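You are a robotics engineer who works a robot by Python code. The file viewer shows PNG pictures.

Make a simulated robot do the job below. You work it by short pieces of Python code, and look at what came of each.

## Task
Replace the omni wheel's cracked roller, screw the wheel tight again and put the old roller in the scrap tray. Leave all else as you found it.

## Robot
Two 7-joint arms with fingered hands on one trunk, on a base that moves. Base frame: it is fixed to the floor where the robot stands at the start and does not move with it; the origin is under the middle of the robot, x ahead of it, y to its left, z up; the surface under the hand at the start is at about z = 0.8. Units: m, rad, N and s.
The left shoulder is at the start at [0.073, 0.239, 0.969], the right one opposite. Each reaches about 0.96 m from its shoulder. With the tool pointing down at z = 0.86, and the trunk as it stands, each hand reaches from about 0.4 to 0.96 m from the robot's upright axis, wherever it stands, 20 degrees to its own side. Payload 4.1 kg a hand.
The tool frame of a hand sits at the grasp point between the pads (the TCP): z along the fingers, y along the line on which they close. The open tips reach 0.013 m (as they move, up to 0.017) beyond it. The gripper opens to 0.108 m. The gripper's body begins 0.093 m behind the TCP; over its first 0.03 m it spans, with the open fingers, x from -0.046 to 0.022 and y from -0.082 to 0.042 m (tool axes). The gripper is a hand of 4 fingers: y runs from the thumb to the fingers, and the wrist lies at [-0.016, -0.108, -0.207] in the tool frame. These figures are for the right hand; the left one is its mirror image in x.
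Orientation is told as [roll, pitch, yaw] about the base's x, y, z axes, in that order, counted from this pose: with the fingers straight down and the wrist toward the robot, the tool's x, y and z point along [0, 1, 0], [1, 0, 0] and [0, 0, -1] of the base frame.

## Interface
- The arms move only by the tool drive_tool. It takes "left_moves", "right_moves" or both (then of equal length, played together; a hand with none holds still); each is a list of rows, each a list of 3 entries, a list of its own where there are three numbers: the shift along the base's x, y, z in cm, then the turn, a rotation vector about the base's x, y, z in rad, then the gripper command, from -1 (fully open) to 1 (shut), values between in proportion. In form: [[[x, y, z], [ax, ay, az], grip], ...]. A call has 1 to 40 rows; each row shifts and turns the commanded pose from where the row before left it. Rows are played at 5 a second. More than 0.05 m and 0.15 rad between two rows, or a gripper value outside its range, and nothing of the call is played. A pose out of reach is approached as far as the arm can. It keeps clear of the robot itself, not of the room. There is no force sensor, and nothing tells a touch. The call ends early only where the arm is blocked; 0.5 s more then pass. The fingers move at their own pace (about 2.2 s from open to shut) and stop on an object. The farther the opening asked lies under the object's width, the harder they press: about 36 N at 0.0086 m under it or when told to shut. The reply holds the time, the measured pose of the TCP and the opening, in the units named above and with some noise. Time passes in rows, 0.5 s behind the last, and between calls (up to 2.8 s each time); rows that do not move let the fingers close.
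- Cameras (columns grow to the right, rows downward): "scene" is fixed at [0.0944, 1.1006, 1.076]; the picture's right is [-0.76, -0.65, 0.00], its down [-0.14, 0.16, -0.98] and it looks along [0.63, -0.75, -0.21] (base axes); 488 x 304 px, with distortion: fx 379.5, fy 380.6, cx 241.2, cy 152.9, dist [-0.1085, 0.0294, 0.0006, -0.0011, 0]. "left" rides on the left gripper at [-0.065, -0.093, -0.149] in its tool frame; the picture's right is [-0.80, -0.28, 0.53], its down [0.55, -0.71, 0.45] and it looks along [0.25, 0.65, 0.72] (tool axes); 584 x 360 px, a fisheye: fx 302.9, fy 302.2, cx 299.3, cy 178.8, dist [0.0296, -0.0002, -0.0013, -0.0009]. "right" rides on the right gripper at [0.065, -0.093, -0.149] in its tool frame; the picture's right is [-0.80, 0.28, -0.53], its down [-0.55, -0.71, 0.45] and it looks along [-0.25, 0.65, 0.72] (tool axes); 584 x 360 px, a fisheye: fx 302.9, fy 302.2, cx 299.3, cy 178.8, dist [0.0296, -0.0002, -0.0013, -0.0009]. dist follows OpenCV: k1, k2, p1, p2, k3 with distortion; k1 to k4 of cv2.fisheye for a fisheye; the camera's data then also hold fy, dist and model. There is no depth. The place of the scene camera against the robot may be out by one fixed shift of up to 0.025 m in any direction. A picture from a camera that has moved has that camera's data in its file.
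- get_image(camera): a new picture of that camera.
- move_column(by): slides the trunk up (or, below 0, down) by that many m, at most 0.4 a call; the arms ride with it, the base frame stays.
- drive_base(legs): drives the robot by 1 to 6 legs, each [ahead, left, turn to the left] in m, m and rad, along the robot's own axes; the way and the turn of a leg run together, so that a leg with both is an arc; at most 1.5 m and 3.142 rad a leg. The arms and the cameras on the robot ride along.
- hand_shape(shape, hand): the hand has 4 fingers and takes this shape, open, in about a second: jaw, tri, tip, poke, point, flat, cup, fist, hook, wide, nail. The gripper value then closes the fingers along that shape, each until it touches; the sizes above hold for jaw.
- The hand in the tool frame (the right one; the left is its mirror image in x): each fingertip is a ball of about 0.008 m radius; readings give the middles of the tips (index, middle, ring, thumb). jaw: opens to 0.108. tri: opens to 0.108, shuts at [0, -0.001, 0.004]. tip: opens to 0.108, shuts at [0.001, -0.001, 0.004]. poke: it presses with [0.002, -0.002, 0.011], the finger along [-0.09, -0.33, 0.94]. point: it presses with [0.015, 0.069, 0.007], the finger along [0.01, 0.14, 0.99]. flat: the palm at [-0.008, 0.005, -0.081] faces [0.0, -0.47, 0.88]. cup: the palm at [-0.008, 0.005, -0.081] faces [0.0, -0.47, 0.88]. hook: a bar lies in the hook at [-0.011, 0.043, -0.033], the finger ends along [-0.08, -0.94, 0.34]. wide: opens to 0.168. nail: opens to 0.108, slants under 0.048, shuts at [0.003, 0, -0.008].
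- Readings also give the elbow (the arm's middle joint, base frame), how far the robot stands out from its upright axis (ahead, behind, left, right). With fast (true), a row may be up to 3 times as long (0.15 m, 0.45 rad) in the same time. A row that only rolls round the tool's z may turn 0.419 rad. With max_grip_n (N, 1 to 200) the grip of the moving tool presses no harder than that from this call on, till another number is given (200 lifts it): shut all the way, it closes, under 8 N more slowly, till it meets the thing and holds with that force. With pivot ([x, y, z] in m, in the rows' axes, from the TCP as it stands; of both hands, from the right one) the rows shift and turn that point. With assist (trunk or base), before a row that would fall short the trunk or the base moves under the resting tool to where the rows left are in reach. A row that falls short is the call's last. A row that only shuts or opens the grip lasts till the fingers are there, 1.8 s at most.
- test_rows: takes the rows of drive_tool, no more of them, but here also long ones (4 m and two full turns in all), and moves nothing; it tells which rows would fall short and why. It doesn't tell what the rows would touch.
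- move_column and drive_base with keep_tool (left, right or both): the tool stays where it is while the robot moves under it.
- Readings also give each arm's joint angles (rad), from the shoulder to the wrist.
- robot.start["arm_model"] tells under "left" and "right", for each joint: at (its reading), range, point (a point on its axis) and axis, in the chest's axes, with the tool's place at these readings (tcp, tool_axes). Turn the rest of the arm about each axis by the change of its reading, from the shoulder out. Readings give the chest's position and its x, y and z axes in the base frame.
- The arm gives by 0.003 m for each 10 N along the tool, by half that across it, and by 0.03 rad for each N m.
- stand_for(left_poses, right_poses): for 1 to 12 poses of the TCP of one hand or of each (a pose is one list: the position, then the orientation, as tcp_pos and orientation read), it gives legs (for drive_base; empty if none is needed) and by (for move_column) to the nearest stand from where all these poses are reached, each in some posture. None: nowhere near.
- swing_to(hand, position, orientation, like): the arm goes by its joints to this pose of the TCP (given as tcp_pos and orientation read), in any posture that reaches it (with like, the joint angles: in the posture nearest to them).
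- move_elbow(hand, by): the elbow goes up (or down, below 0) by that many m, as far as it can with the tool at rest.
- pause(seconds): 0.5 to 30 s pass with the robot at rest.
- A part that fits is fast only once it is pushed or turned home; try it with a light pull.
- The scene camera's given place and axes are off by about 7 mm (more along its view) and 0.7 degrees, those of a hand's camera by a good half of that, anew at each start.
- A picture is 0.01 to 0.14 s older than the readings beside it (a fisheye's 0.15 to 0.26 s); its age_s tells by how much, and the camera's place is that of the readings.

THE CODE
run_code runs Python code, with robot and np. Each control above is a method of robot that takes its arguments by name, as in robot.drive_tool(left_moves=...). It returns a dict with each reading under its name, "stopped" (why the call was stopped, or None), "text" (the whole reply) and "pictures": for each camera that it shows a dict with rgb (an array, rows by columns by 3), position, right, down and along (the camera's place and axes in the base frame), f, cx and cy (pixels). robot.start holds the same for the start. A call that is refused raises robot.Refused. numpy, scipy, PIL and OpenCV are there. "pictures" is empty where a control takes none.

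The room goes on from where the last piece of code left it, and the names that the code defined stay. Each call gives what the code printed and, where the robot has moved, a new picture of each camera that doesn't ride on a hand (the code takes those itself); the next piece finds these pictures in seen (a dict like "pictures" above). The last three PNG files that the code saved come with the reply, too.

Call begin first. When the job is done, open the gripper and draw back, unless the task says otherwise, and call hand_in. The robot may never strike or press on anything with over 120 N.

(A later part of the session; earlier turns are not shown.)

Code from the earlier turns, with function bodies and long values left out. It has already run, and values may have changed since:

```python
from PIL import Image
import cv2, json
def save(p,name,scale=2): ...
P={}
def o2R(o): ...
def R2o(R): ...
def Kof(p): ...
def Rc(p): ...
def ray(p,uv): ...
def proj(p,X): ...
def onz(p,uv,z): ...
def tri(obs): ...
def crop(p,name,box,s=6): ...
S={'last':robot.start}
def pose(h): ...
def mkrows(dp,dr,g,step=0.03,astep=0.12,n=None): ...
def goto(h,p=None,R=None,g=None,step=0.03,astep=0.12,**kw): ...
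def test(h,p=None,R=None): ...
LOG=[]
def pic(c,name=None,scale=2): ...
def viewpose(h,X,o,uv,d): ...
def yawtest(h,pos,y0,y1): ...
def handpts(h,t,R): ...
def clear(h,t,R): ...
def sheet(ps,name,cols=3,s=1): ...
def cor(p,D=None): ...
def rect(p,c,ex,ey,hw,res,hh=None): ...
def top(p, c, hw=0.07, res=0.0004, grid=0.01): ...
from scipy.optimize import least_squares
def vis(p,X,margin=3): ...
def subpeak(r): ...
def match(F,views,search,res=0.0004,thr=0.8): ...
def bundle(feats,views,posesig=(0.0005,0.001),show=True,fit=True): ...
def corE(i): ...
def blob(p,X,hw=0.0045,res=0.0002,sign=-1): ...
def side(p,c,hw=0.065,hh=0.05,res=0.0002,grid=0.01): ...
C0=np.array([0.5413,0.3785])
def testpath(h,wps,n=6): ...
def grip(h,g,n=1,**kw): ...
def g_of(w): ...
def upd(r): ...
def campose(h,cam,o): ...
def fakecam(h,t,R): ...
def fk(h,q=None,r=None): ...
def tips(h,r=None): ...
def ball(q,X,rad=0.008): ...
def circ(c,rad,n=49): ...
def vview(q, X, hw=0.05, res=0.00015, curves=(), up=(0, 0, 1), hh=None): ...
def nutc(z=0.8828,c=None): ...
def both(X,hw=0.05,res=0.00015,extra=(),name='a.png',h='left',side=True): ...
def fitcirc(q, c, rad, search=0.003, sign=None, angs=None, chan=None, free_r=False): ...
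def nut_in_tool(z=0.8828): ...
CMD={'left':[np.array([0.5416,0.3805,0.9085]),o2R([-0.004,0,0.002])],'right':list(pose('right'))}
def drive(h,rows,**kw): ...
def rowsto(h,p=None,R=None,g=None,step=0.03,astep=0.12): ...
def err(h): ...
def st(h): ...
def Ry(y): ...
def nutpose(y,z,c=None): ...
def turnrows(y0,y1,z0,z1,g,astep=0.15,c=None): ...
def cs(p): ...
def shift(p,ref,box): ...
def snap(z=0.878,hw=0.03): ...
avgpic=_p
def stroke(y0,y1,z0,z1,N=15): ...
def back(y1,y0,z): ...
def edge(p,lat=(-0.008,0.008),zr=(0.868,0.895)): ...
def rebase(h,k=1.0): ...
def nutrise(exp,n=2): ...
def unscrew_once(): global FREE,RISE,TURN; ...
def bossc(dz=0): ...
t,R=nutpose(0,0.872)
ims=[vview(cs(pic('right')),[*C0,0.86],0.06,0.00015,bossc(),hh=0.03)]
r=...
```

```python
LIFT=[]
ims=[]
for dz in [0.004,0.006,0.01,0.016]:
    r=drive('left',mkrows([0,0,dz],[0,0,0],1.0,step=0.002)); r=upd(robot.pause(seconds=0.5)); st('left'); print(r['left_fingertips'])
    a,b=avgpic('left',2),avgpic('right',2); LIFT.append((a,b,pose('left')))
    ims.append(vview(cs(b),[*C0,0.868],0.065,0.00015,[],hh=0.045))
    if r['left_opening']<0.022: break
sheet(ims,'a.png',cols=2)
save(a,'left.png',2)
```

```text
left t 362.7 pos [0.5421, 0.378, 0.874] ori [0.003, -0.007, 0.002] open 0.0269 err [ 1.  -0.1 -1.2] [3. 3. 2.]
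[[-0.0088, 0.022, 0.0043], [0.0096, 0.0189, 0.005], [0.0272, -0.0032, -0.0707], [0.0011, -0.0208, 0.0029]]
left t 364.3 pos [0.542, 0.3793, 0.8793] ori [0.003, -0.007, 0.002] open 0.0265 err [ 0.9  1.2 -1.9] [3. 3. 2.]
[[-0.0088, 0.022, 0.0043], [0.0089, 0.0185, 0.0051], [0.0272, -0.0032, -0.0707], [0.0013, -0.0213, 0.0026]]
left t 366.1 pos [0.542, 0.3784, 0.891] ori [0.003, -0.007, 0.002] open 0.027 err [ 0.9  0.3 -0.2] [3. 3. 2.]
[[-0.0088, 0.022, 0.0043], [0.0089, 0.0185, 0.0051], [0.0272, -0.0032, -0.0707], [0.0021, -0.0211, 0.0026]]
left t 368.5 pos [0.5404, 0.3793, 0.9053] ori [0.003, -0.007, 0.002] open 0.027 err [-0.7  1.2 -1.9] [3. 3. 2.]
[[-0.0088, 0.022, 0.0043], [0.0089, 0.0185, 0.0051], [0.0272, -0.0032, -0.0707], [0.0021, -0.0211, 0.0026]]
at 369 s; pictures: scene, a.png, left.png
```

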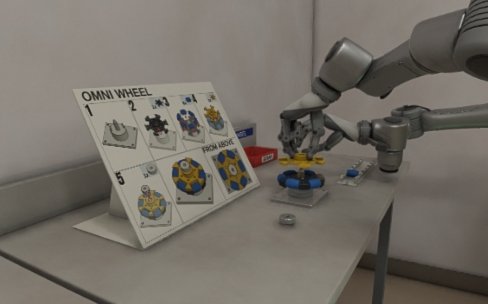

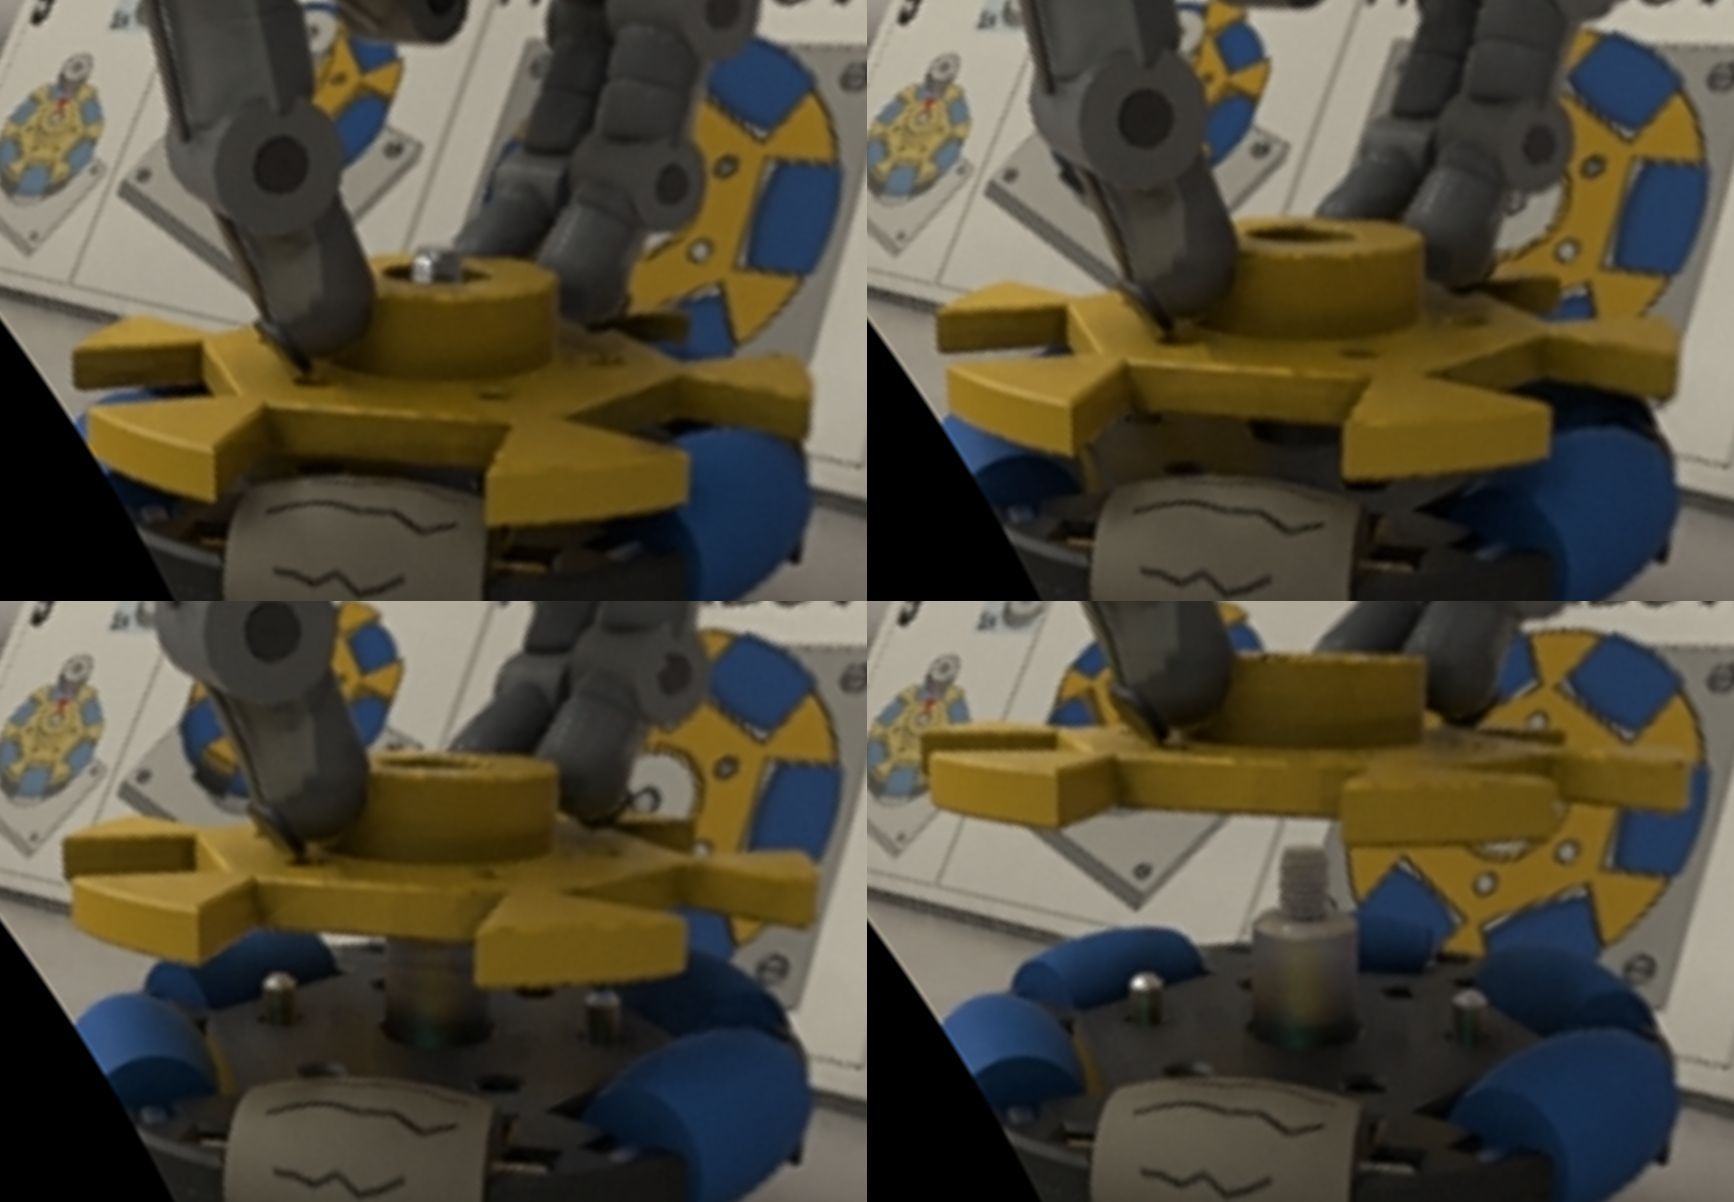

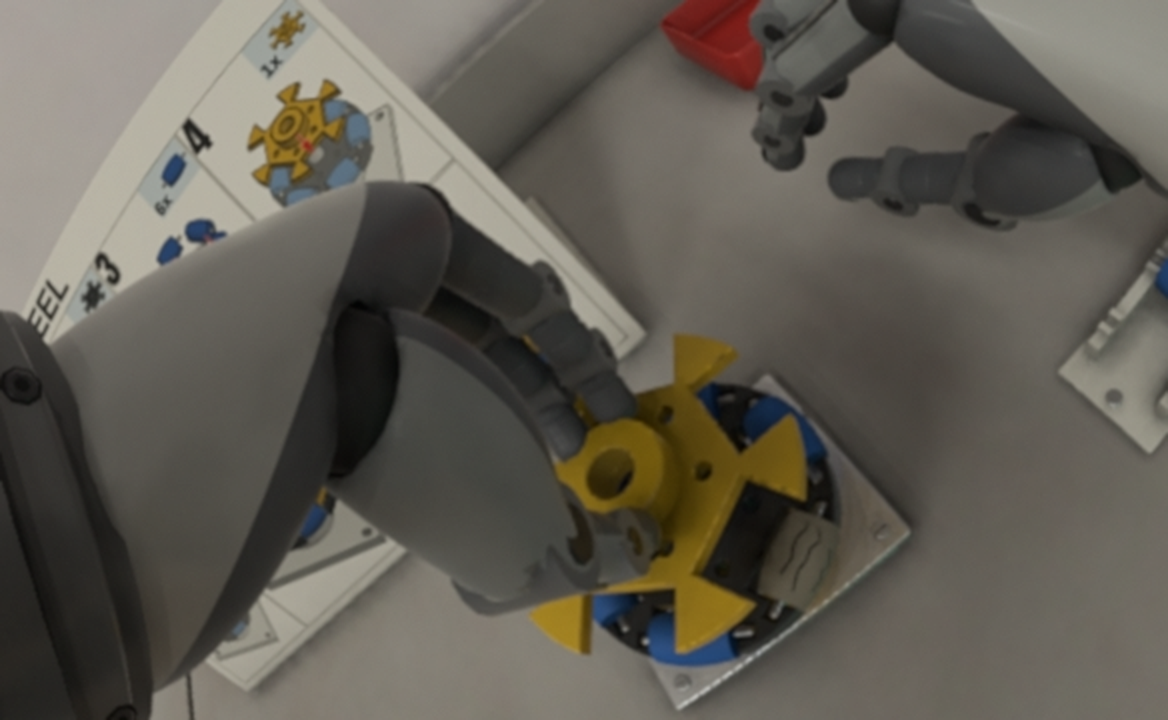

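```python
PP=np.array([0.465,0.645])
t=CMD['left'][0].copy(); t[2]=0.917
goto('left',t,step=0.004)
goto('left',[0.49,0.50,0.917],step=0.008); print(S['last']['left_fingertips'])
goto('left',[*PP,0.87],step=0.008); print(S['last']['left_fingertips'])
goto('left',[*PP,0.832],step=0.005)
p=pic('left','left.png',2)
```

```text
left t 369.4 pos [0.5415, 0.3781, 0.9154] ori [0.003, -0.007, 0.001] open 0.027 err [ 0.4  0.  -1.6] [3. 3. 1.]
left t 373.2 pos [0.4905, 0.5017, 0.9155] ori [0.001, -0.007, 0.002] open 0.027 err [ 0.5  1.7 -1.5] [1. 3. 2.]
[[-0.0088, 0.022, 0.0043], [0.0089, 0.0185, 0.0051], [0.0272, -0.0032, -0.0707], [0.0021, -0.0211, 0.0026]]
left t 377.7 pos [0.467, 0.6477, 0.8695] ori [0.003, -0.007, 0.001] open 0.027 err [ 2.   2.7 -0.5] [3. 3. 1.]
[[-0.0088, 0.022, 0.0043], [0.0089, 0.0185, 0.0051], [0.0272, -0.0032, -0.0707], [0.0021, -0.0211, 0.0026]]
left t 379.8 pos [0.4675, 0.6459, 0.8319] ori [0.003, -0.007, 0.002] open 0.027 err [ 2.5  0.9 -0.1] [3. 3. 2.]
at 380 s; pictures: scene, left.png
```

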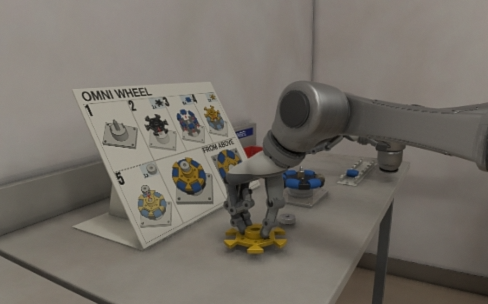

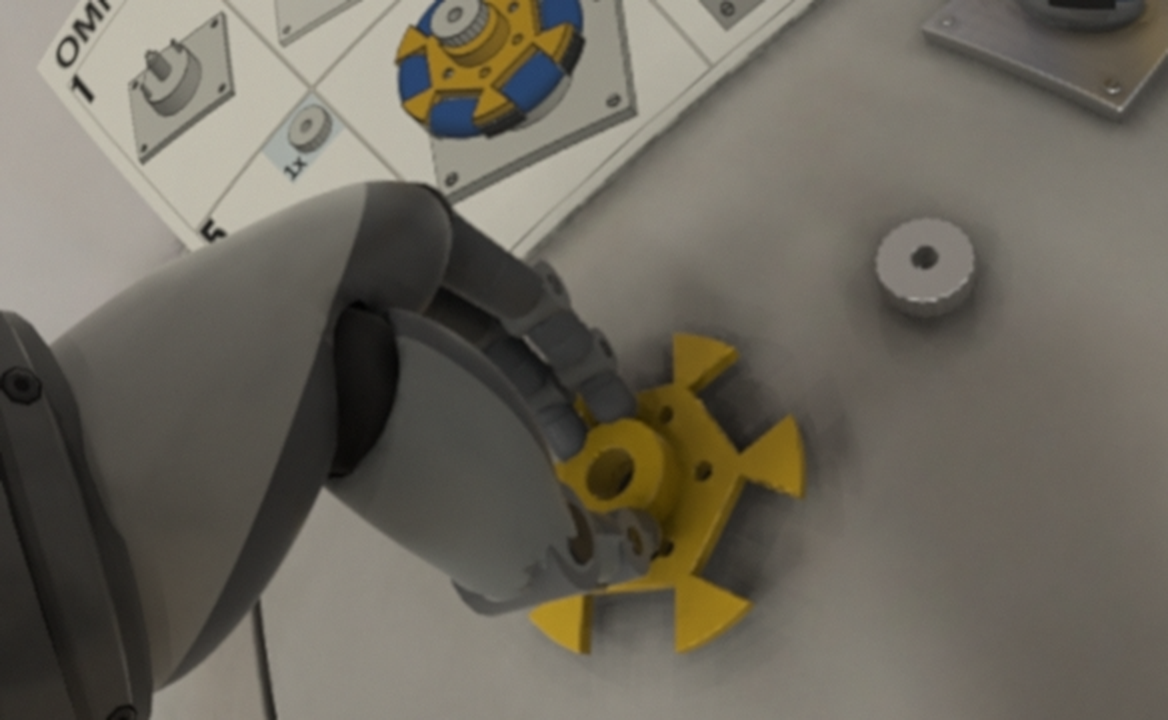

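```python
PLATE_HELD1=p
for z in [0.825,0.823,0.8215,0.820,0.819,0.818]:
    drive('left',rowsto('left',[*PP,z],step=0.002)); upd(robot.pause(seconds=0.5)); st('left')
    if err('left')[0][2]>1.5: break
p=pic('left'); sheet([PLATE_HELD1['rgb'][140:350,240:430],p['rgb'][140:350,240:430]],'a.png',cols=2,s=4)
```

```text
left t 381.5 pos [0.4666, 0.6476, 0.8248] ori [0.003, -0.007, 0.002] open 0.0262 err [ 1.6  2.6 -0.2] [3. 3. 2.]
left t 382.7 pos [0.4665, 0.6476, 0.8223] ori [0.003, -0.007, 0.002] open 0.0268 err [ 1.5  2.6 -0.7] [3. 3. 2.]
left t 383.9 pos [0.4665, 0.6474, 0.821] ori [0.005, -0.008, 0.001] open 0.0255 err [ 1.5  2.4 -0.5] [5. 2. 1.]
left t 385.1 pos [0.4665, 0.6463, 0.82] ori [0.005, -0.008, 0.001] open 0.0266 err [1.5 1.3 0. ] [5. 2. 1.]
left t 386.3 pos [0.4661, 0.6461, 0.82] ori [0.005, -0.008, 0.001] open 0.0256 err [1.1 1.1 1. ] [5. 2. 1.]
left t 387.5 pos [0.4663, 0.6459, 0.8198] ori [0.003, -0.004, 0.0] open 0.0261 err [1.3 0.9 1.8] [3. 6. 0.]
at 388 s; pictures: scene, a.png
```

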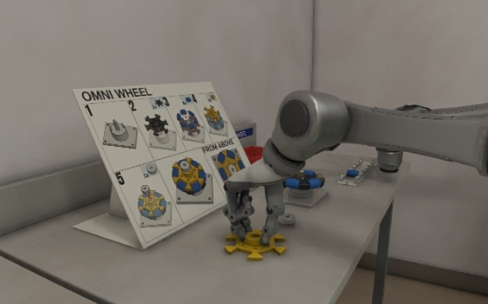

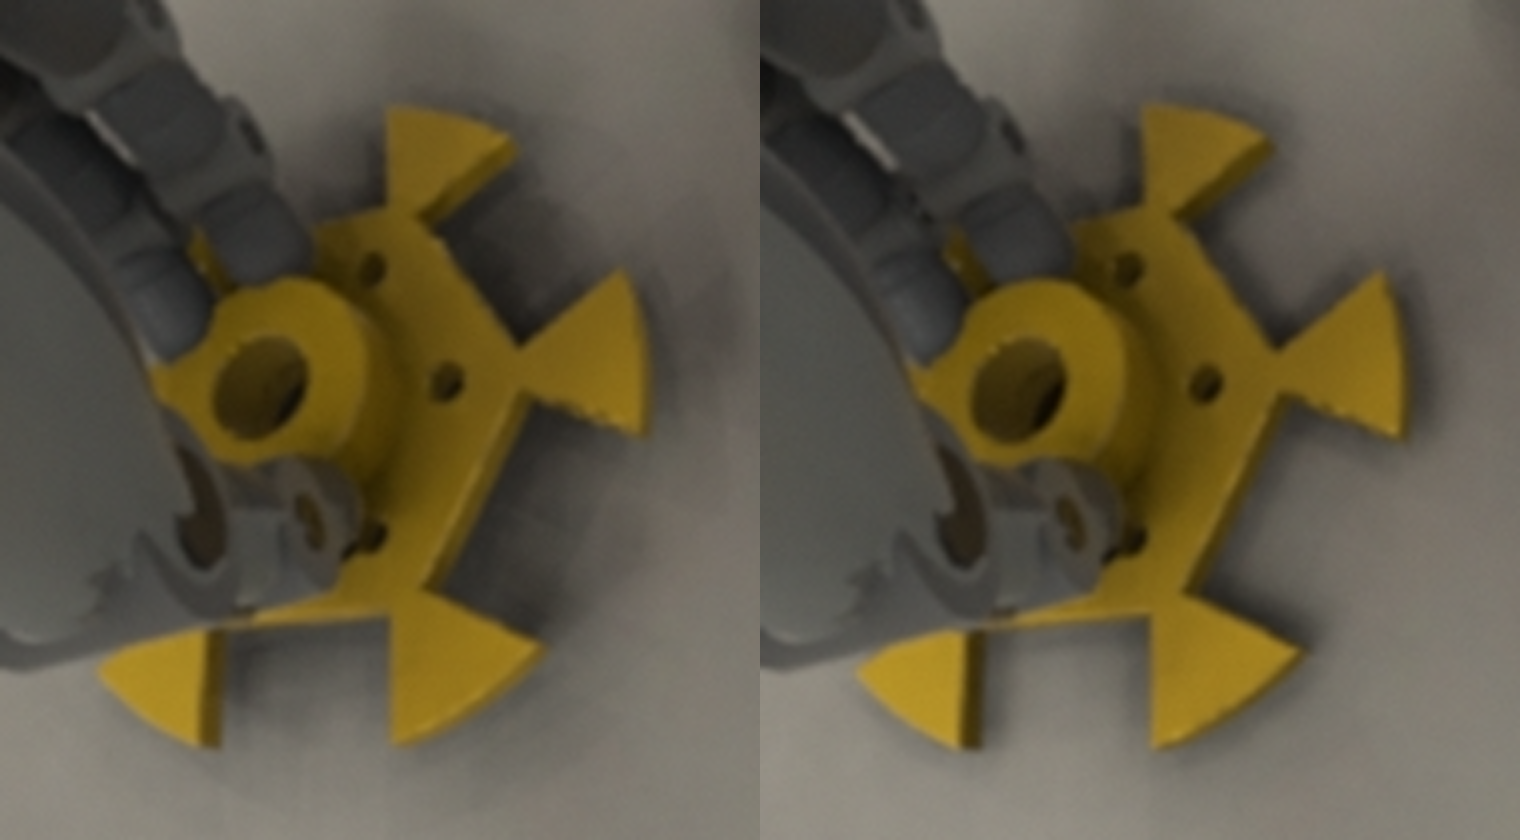

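```python
PLATE_TABLE_GRIP=p
drive('left',rowsto('left',[*PP,0.8195]))
for w in [0.032,0.038,0.046]: grip('left',g_of(w),2)
upd(robot.pause(seconds=0.5)); st('left'); PLATE_REL=pic('left'); PLATE_REL_POSE=pose('left')
goto('left',[*PP,0.86],step=0.008)
upd(robot.pause(seconds=0.5)); PLATE_ABOVE=pic('left')
goto('left',[0.48,0.58,0.93],g=g_of(0.02))
RC=np.r_[C0+0.0445*np.array([np.cos(np.radians(220)),np.sin(np.radians(220))]),0.845]; print(RC)
t,R=viewpose('left',[0.525,0.365,0.848],[0.1,0.25,-0.3],(440,180),0.19); print(t,clear('left',t,R))
```

```text
left t 392.4 pos [0.4669, 0.6473, 0.8192] ori [0.003, -0.002, 0.002] open 0.0456 err [ 1.9  2.3 -0.3] [3. 8. 2.]
left t 394.1 pos [0.4646, 0.6469, 0.8597] ori [0.003, -0.004, 0.0] open 0.0464 err [-0.4  1.9 -0.3] [3. 6. 0.]
left t 395.9 pos [0.4807, 0.5819, 0.9301] ori [0.005, -0.004, 0.002] open 0.0231 err [0.7 1.9 0.1] [5. 6. 2.]
[0.5072 0.3499 0.845 ]
[0.563  0.4449 0.8724] (np.float64(0.017), np.float64(0.839))
at 396 s; pictures: scene
```

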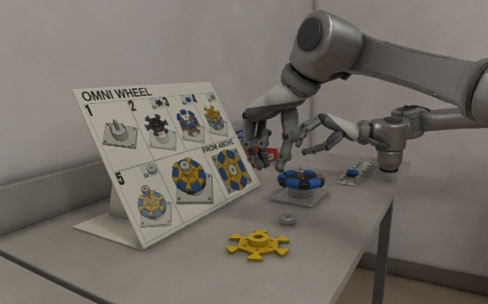

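```python
t,R=viewpose('left',[0.52,0.36,0.848],[0.05,0.25,-0.2],(430,200),0.215); print(t,clear('left',t,R))
goto('left',[t[0],t[1],0.93],R); goto('left',t,R); upd(robot.pause(seconds=0.6))
OW=[avgpic('left',4)]
OPEN_side=avgpic('right',4)
def gam(im,g=0.6): return (255*(im/255.)**g).astype(np.uint8)
Image.fromarray(gam(top(cor(OW[0]),[*C0,0.847],0.062,0.000125))).save('a.png')
Image.fromarray(gam(vview(cs(OPEN_side),[*(C0*0.4+RC[:2]*0.6),0.85],0.055,0.0001,hh=0.035))).save('b.png')
```

```text
[0.5483 0.4334 0.8947] (np.float64(0.043), np.float64(0.863))
left t 397.6 pos [0.5481, 0.435, 0.9289] ori [0.051, 0.252, -0.197] open 0.0186 err [-0.2  1.6 -1.1] [1. 2. 3.]
left t 398.4 pos [0.5494, 0.4348, 0.8935] ori [0.047, 0.251, -0.198] open 0.0186 err [ 1.1  1.4 -1.2] [-3.  2.  3.]
at 399 s; pictures: scene, a.png, b.png
```

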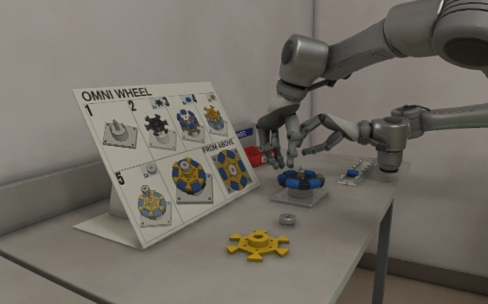

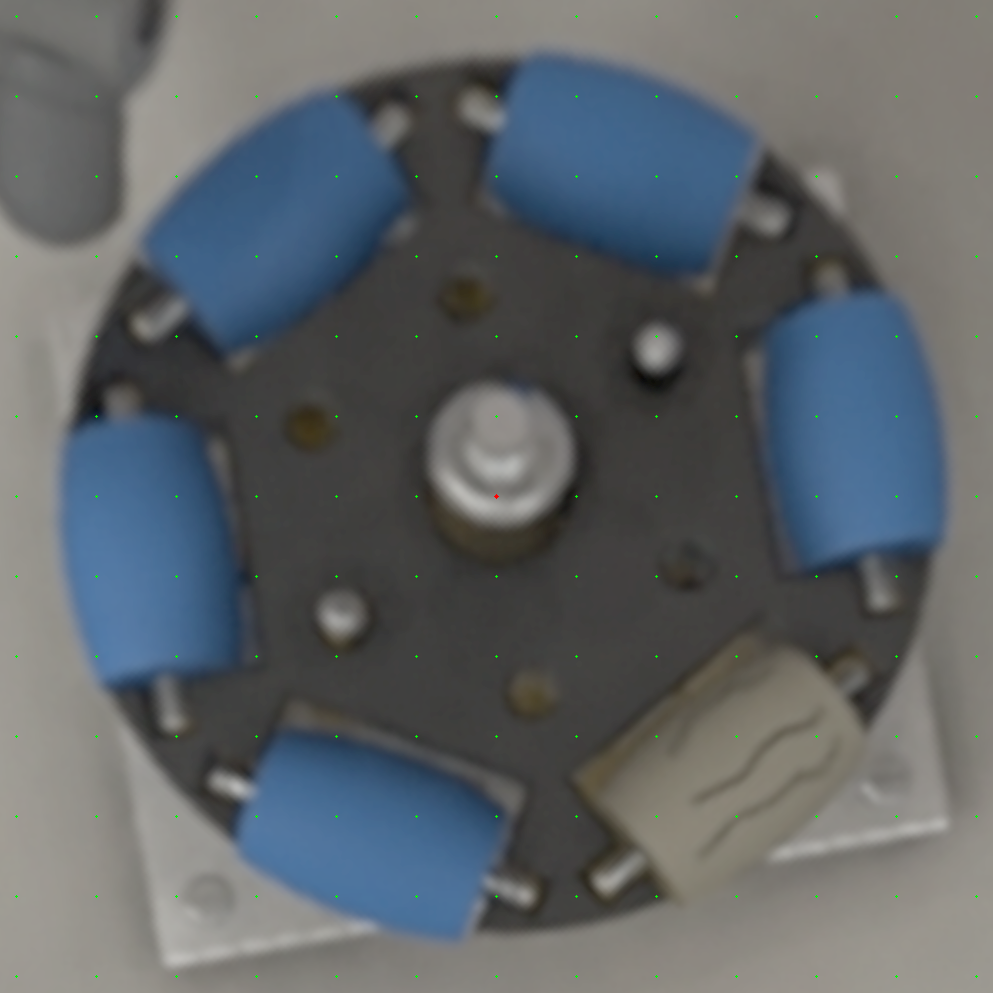

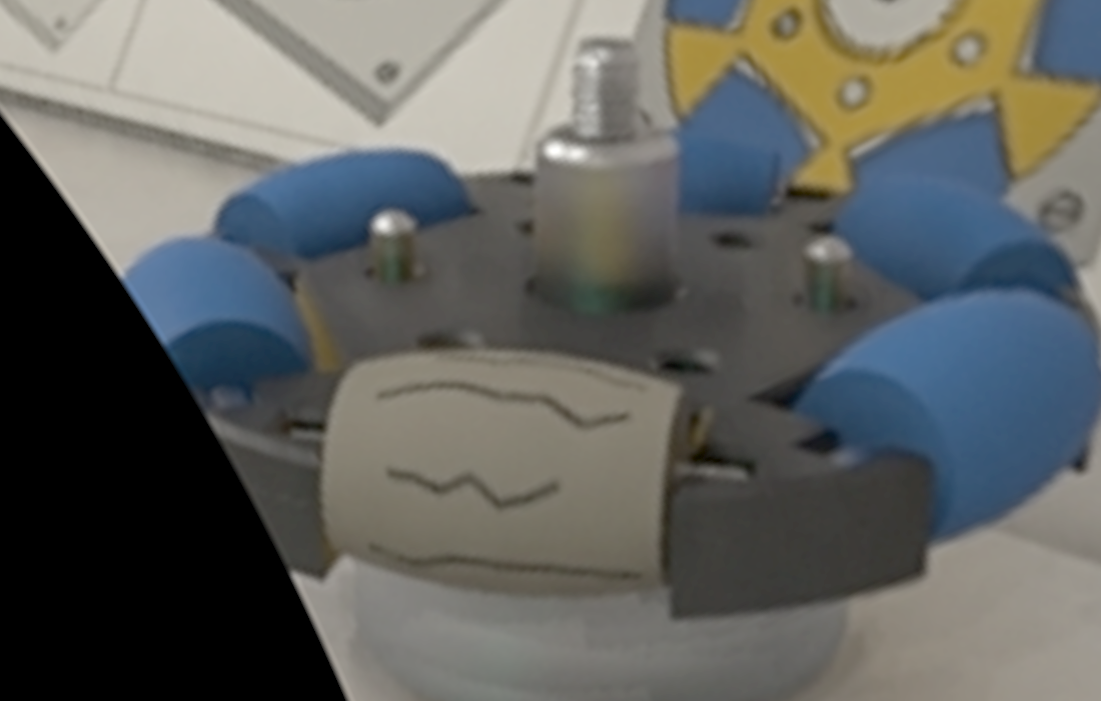

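```python
A0=np.radians(9.5)
def u(a): return np.array([np.cos(a),np.sin(a),0.])
AR=A0+np.radians(210); ER=u(AR); ET=np.cross([0,0,1.],ER)
def rollerc(q,c,ax,rm=0.0105,re=0.0085,L=0.030,Lp=0.043,rp=0.002,col=(255,0,0)):
    c=np.array(c); ax=np.array(ax)/np.linalg.norm(ax)
    d=c-q['position']; n=np.cross(ax,d); n/=np.linalg.norm(n); b=np.cross(ax,n)
    s=np.linspace(-L/2,L/2,13)[:,None]; rr=rm-(rm-re)*(2*s/L)**2
    th=np.linspace(0,2*np.pi,33)[:,None]; ring=np.cos(th)*n+np.sin(th)*b
    out=[c+s*ax+rr*n,c+s*ax-rr*n,c+ax*L/2+re*ring,c-ax*L/2+re*ring]
    for sg in(1,-1): out.append(np.array([c+sg*ax*L/2+rp*n,c+sg*ax*Lp/2+rp*n,c+sg*ax*Lp/2-rp*n,c+sg*ax*L/2-rp*n]))
    return [(o,col) for o in out]
def wheelc(z=0.848,c=None,col=(0,255,0)):
    c=np.r_[C0 if c is None else c,z]
    out=[circ(c+0.025*u(A0+k*np.pi/3),0.0027,17) for k in range(6)]+[circ(c,0.008)]
    for k in range(6):
        er=u(A0+np.pi/6+k*np.pi/3); et=np.cross([0,0,1.],er); w=0.016; ro=np.sqrt(0.054**2-w*w)
        out.append(np.array([c+ro*er+w*et,c+0.0325*er+w*et,c+0.0325*er-w*et,c+ro*er-w*et]))
    return [(o,col) for o in out]
def show(q,X,hw,res,curves,hh=None,up=(0,0,1),g=0.6):
    q=dict(q); q['rgb']=gam(q['rgb'],g); return vview(q,X,hw,res,curves,up=up,hh=hh)
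RC=np.r_[C0,0.8455]+0.045*ER
q1=cor(OW[0]); q2=cs(OPEN_side)
Image.fromarray(show(q1,[*(C0*0.6+RC[:2]*0.4),0.848],0.05,0.0001,wheelc()+rollerc(q1,RC,ET),up=(1,0,0))).save('a.png')
Image.fromarray(show(q2,[*(C0*0.4+RC[:2]*0.6),0.85],0.055,0.0001,wheelc()+rollerc(q2,RC,ET),hh=0.035)).save('b.png')
```

```text
at 399 s; pictures: a.png, b.png
```

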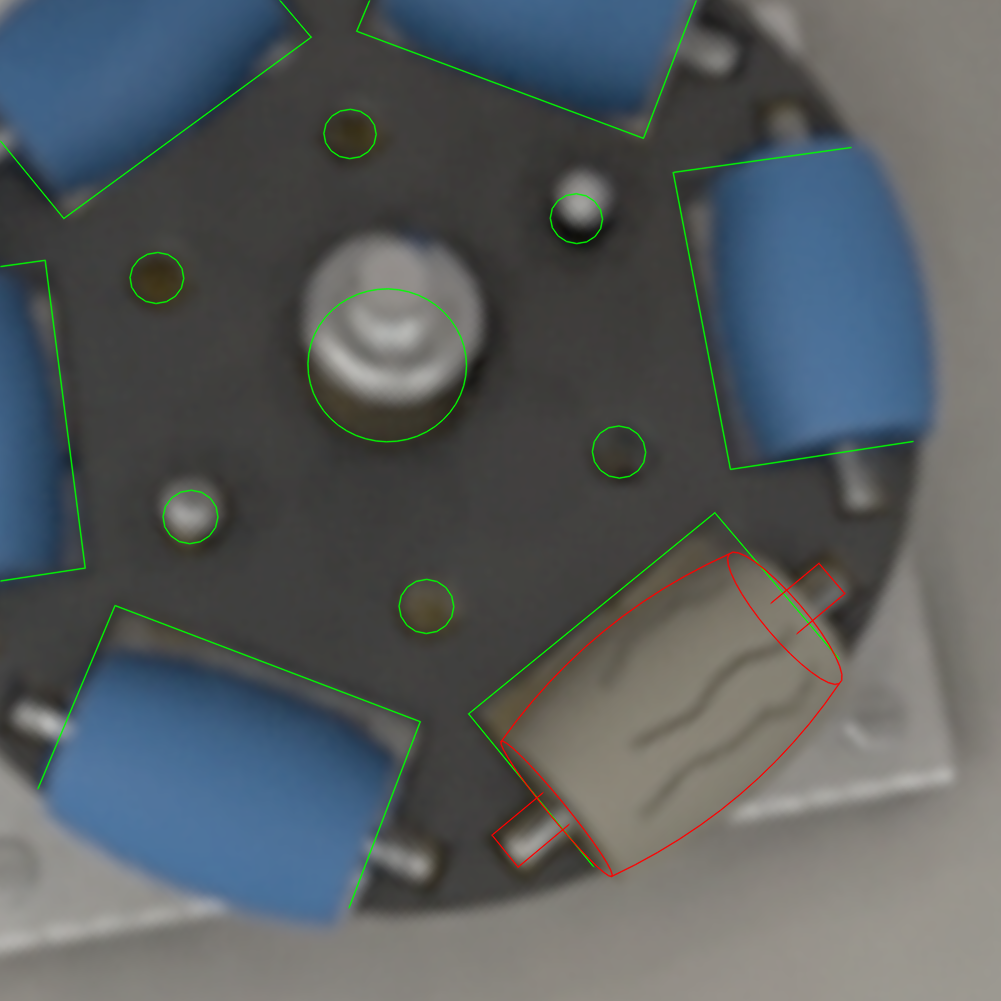

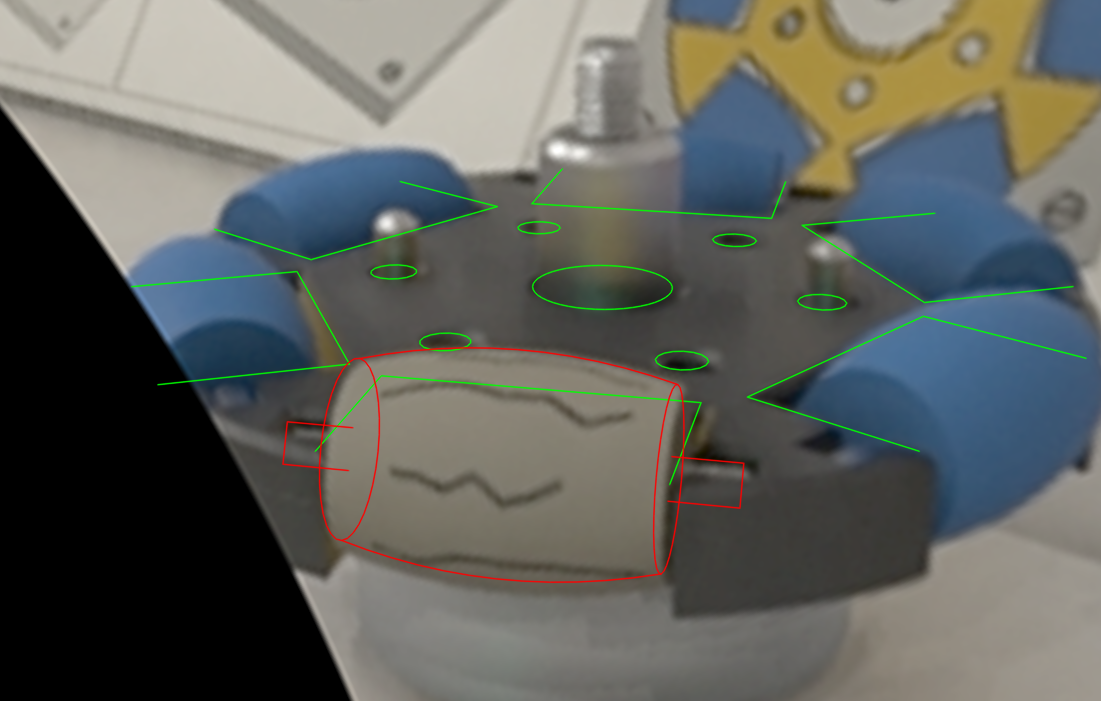

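```python
RC=np.r_[C0,0.845]+0.045*ER
SIDEQ=S['last']['right_joint angles']; print(SIDEQ)
goto('left',[0.53,0.50,0.96],o2R([0,0,-0.2]))
CMD['right']=list(pose('right'))
goto('right',[0.60,0.20,0.97],o2R([0,-0.5,0.5]))
SP=np.array([0.512,0.16,0.82]); RV=[]
for o,uv,d in [([0,0.0,0.5],(170,190),0.22),([0,0.35,0.9],(170,180),0.22),([0,-0.3,1.3],(170,200),0.22)]:
    t,R=viewpose('right',SP,o,uv,d); print(t,clear('right',t,R))
    t[2]=max(t[2],0.865)
    if 'every row' not in robot.test_rows(right_moves=rowsto('right',t,R))['text']: print('skip'); continue
    goto('right',t,R); upd(robot.pause(seconds=0.6)); RV.append(avgpic('right',3)); print(np.round(S['last']['right_joint angles'],2))
sheet(RV,'a.png',cols=2,s=1.5)
```

```text
[1.44, 0.246, -1.459, 1.791, -0.199, -1.326, 1.717]
left t 400.2 pos [0.5309, 0.5022, 0.9601] ori [0.004, 0.001, -0.2] open 0.0186 err [0.9 2.2 0.1] [ 4.  0. -0.]
right t 401.4 pos [0.6009, 0.1994, 0.972] ori [-0.001, -0.497, 0.503] open 0.0101 err [ 0.9 -0.6  2. ] [-2.  2.  3.]
[0.5465 0.083  0.8661] (np.float64(0.093), np.float64(0.854))
right t 403.1 pos [0.5475, 0.082, 0.8672] ori [0.002, 0.0, 0.502] open 0.0101 err [ 1.  -1.   1.1] [2. 1. 2.]
[ 1.52  0.62 -1.16  2.16  1.04 -1.49  1.35]
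[0.5832 0.1083 0.8645] (np.float64(0.048), np.float64(0.826))
right t 405.1 pos [0.5836, 0.1088, 0.8668] ori [0.004, 0.353, 0.903] open 0.0101 err [0.4 0.5 1.8] [-0.  5.  2.]
[ 1.63  0.46 -1.12  1.67  1.51 -1.48  0.65]
[0.5851 0.1232 0.8664] (np.float64(0.074), np.float64(0.834))
right t 407.5 pos [0.5864, 0.1218, 0.8675] ori [-0.002, -0.297, 1.3] open 0.0101 err [ 1.3 -1.4  1.1] [-3. -1. -1.]
[ 1.29  0.62 -0.96  1.97  1.26 -0.93  0.3 ]
at 408 s; pictures: scene, a.png
```

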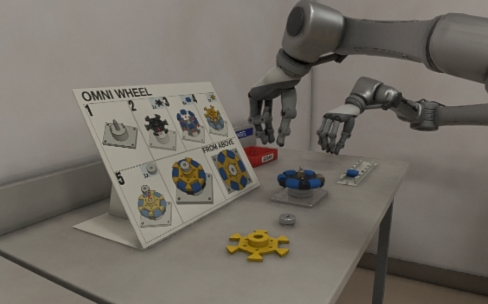

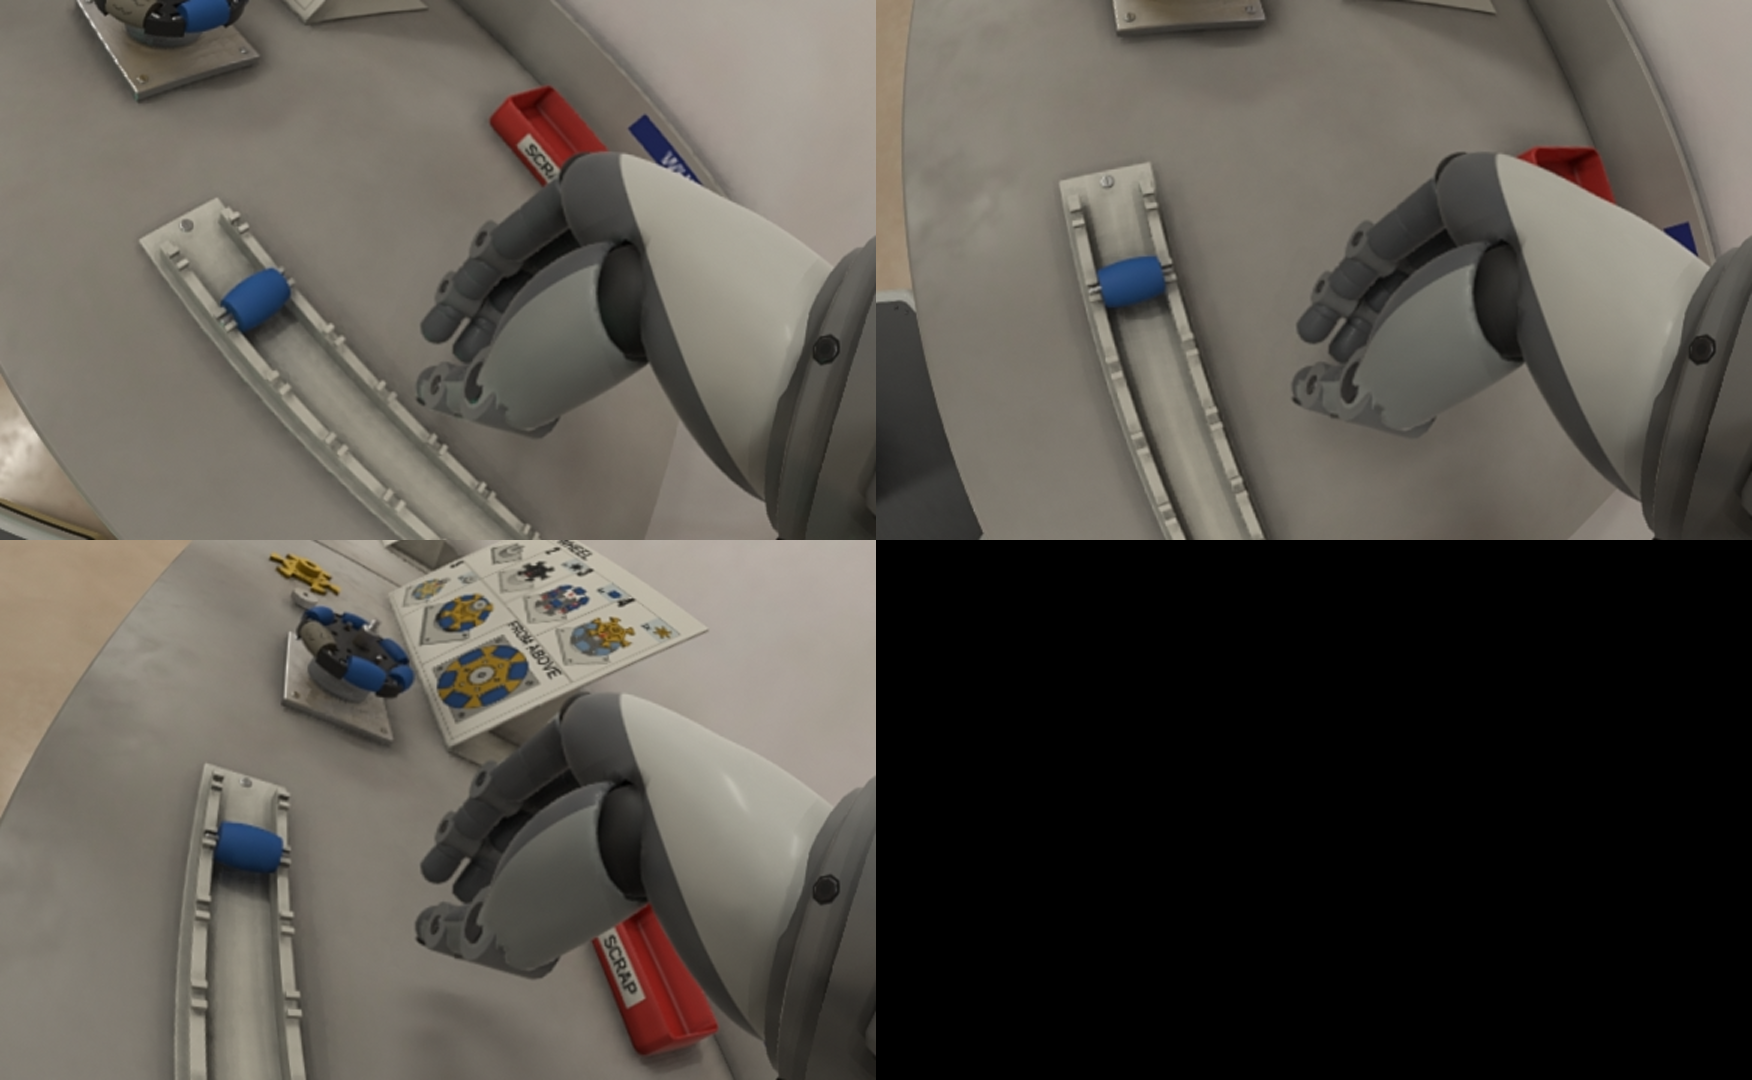

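```python
from scipy.spatial import ConvexHull
from scipy.ndimage import distance_transform_edt
RM,RE,RL=0.011,0.0088,0.030
def barrel(c,ax,rm=None,re=None,L=None):
    rm=rm or RM; re=re or RE; L=L or RL
    ax=ax/np.linalg.norm(ax); a=np.cross(ax,[0.1,0.2,1.]); a/=np.linalg.norm(a); b=np.cross(ax,a)
    s=np.linspace(-L/2,L/2,11); th=np.linspace(0,2*np.pi,48,endpoint=False)
    rr=rm-(rm-re)*(2*s/L)**2
    return (c+s[:,None,None]*ax+rr[:,None,None]*(np.cos(th)[None,:,None]*a+np.sin(th)[None,:,None]*b)).reshape(-1,3)
def bluecontour(q,c,rad=0.026,up=6,excl=None):
    uv=proj(q,c); rp=int(rad/np.linalg.norm(c-q['position'])*q['f']*1.2)+3
    x0,y0=max(0,int(uv[0])-rp),max(0,int(uv[1])-rp)
    im=cv2.resize(q['rgb'][y0:y0+2*rp,x0:x0+2*rp].astype(np.float32),None,fx=up,fy=up,interpolation=cv2.INTER_CUBIC)
    bl=im[...,2]-im[...,0]; nb=bl/(im.sum(2)+15)
    m=(nb>0.13).astype(np.uint8)
    n,lab=cv2.connectedComponents(m); ci=((uv-[x0,y0]+0.5)*up).astype(int)
    l=lab[ci[1],ci[0]]
    if l==0:
        ys,xs=np.nonzero(lab); k=np.argmin((xs-ci[0])**2+(ys-ci[1])**2); l=lab[ys[k],xs[k]]
    cn=max(cv2.findContours((lab==l).astype(np.uint8),cv2.RETR_EXTERNAL,cv2.CHAIN_APPROX_NONE)[0],key=len).reshape(-1,2)[::4]
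    return (cn+0.5)/up-0.5+[x0,y0]
def hulldist(pts,cn):
    eq=ConvexHull(pts).equations; return (cn@eq[:,:2].T+eq[:,2]).max(1)
def fitroller(qs,c,az,el=0,size=False,fixel=False):
    cns=[bluecontour(q,c) for q in qs]
    def res(x):
        ax=np.array([np.cos(x[3])*np.cos(x[4]),np.sin(x[3])*np.cos(x[4]),np.sin(x[4])])
        Bp=barrel(x[:3],ax,*(x[5:] if size else []))
        return np.r_[np.concatenate([hulldist(proj(q,Bp),cn) for q,cn in zip(qs,cns)]),(x[4]-el)*(1e4 if fixel else 0)]
    x0=np.r_[c,az,el,[RM,RE,RL] if size else []]
    s=least_squares(res,x0,loss='soft_l1',f_scale=0.4,x_scale=np.r_[[1e-3]*3,0.03,0.03,[1e-3]*3 if size else []])
    return s.x,np.sqrt(np.mean(s.fun**2))
qs=[cor(p) for p in RV]
c,e=tri([(qs[0],(256/1.5,300/1.5)),(qs[1],((1131-876)/1.5,283/1.5)),(qs[2],(249/1.5,(848-540)/1.5))]); print(c,e)
x,rms=fitroller(qs,c,0.18,size=True,fixel=True); print(x,rms)
SP=x[:3].copy(); SAZ=x[3]
sheet([show(q,SP,0.035,0.000125,rollerc(q,SP,u(SAZ),x[5],x[6],x[7])) for q in qs],'a.png',cols=3)
sheet([gam(top(q,SP,0.035,0.000125,0.005),0.8) for q in qs],'b.png',cols=3)
```

```text
[0.5093 0.154  0.8181] [array([ 2.4, -1.7]), array([-0.4, -0.7]), array([-2.9,  0.6])]
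[0.5094 0.1544 0.8189 0.1785 0.     0.0106 0.0087 0.0294] 1.1507882957919413
at 408 s; pictures: a.png, b.png
```

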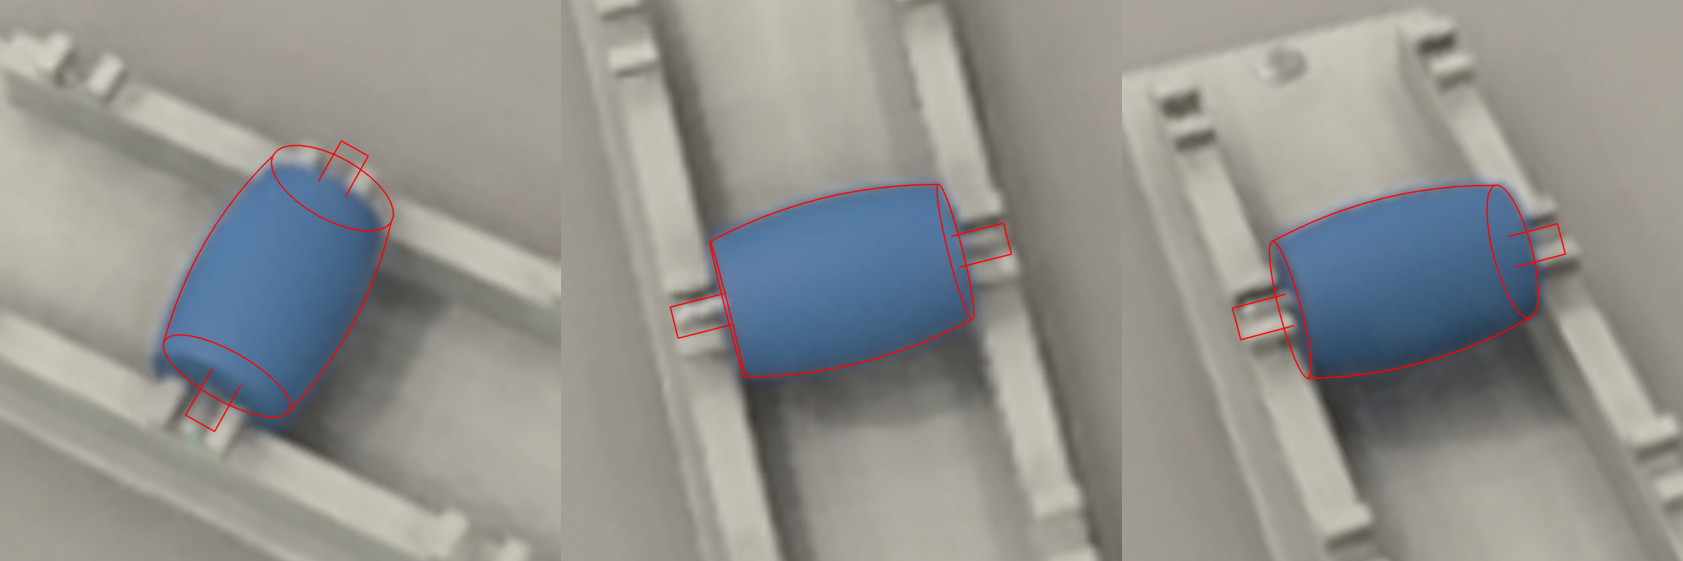

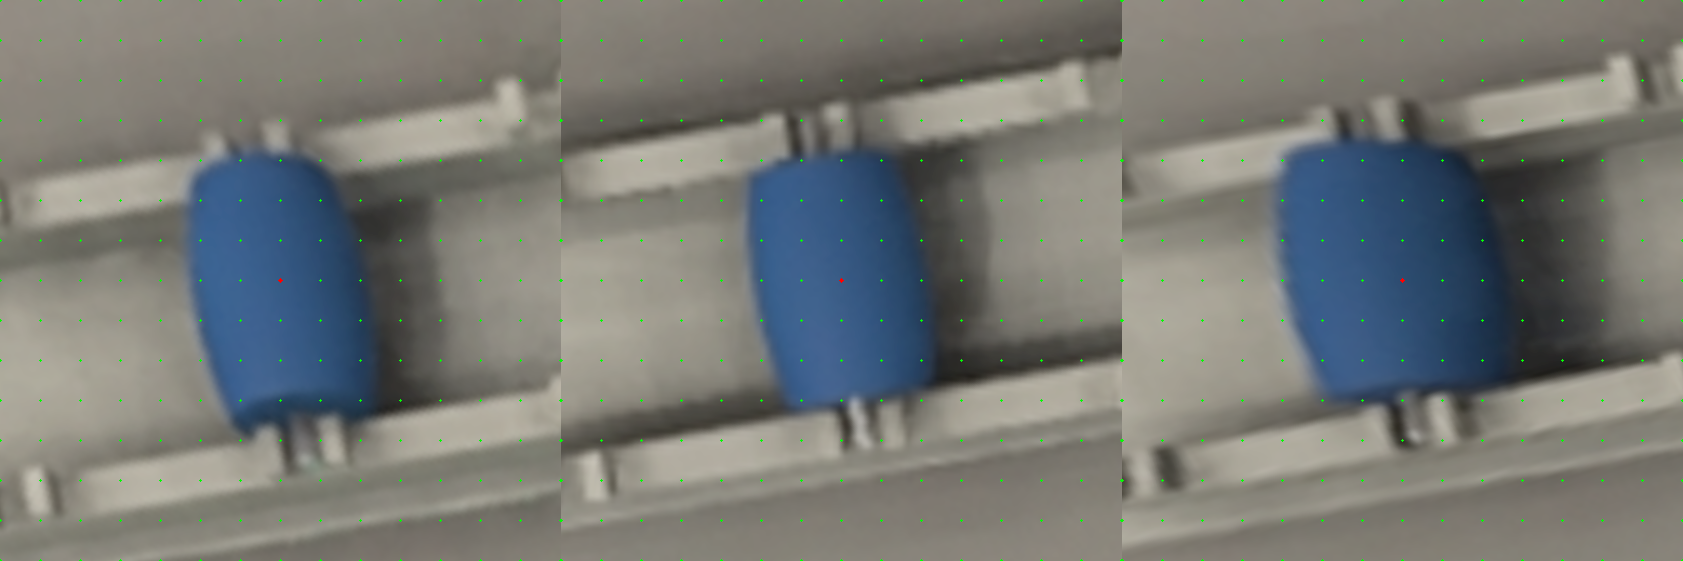

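```python
YR=AR-np.pi; GOFF=np.array([-0.0005,-0.0005,0.0035])
def rgrip(c,yaw,tilt,back=0):
    R=o2R([0,-tilt,yaw]); return np.array(c)-R@GOFF-back*R[:,2],R
TILT=np.radians(45)
pre=rgrip(RC,YR,TILT,0.035); print(pre[0])
testpath('right',[(pre[0]+[0,-0.03,0.06],pre[1]),pre,rgrip(RC,YR,TILT),rgrip(RC+[0,0,0.05],YR,TILT)])
# tray corners
pt=[p for p in LOG if p['cam']=='right']
q=cor(P['right']); q2=cor(pt[[i for i,p in enumerate(pt) if abs(p['st']['right_tcp_pos'][1]+0.2471)<0.002][0]])
for a,b in [((372/2,315/2),(146/2,96/2)),((430/2,215/2),(204/2,52/2)),((570/2,296/2),(302/2,104/2)),((533/2,385/2),(252/2,154/2))]:
    print(tri([(q,a),(q2,b)]))
```

```text
[0.4855 0.3332 0.8726]
every row is in reach
right fingertips at the last pose, as now bent (base frame): [[0.508, 0.363, 0.905], [0.52, 0.349, 0.905], [0.528, 0.334, 0.907], [0.499, 0.345, 0.887]]
(array([0.7852, 0.2246, 0.8329]), [array([ 2. , -2.3]), array([-1.6,  1.7])])
(array([0.8937, 0.2391, 0.8348]), [array([-0.9,  1.3]), array([ 0.7, -1. ])])
(array([0.9101, 0.0963, 0.8366]), [array([-0.5,  0.8]), array([ 0.4, -0.6])])
(array([0.8165, 0.0881, 0.8242]), [array([ 0.4, -0.5]), array([-0.3,  0.4])])
at 408 s; pictures: scene
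```

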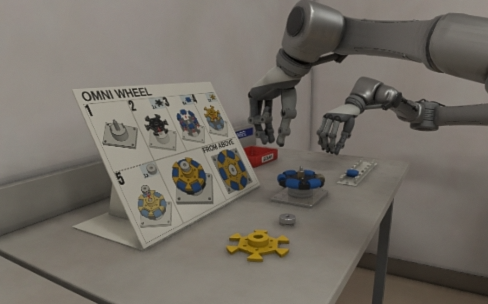

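```python
t,R=campose('left',[0.405,0.45,0.925],[0,-0.75,-0.33]); q=fakecam('left',t,R)
print(t,'wrist',t+R@[0.016,-0.108,-0.207],proj(q,[RC,RC+[0,0,0.04]]).round(),clear('left',t,R))
testpath('left',[(t+[0,0.02,0.07],R),(t,R)])
LOBS=(t,R)
```

```text
[0.5864 0.4567 0.8783] wrist [0.3834 0.5431 0.9561] [[542. 186.]
 [509. 114.]] (np.float64(0.039), np.float64(0.822))
every row is in reach
left fingertips at the last pose, as now bent (base frame): [[0.599, 0.443, 0.887], [0.604, 0.461, 0.888], [0.551, 0.498, 0.916], [0.576, 0.462, 0.864]]
at 408 s; pictures: scene
```

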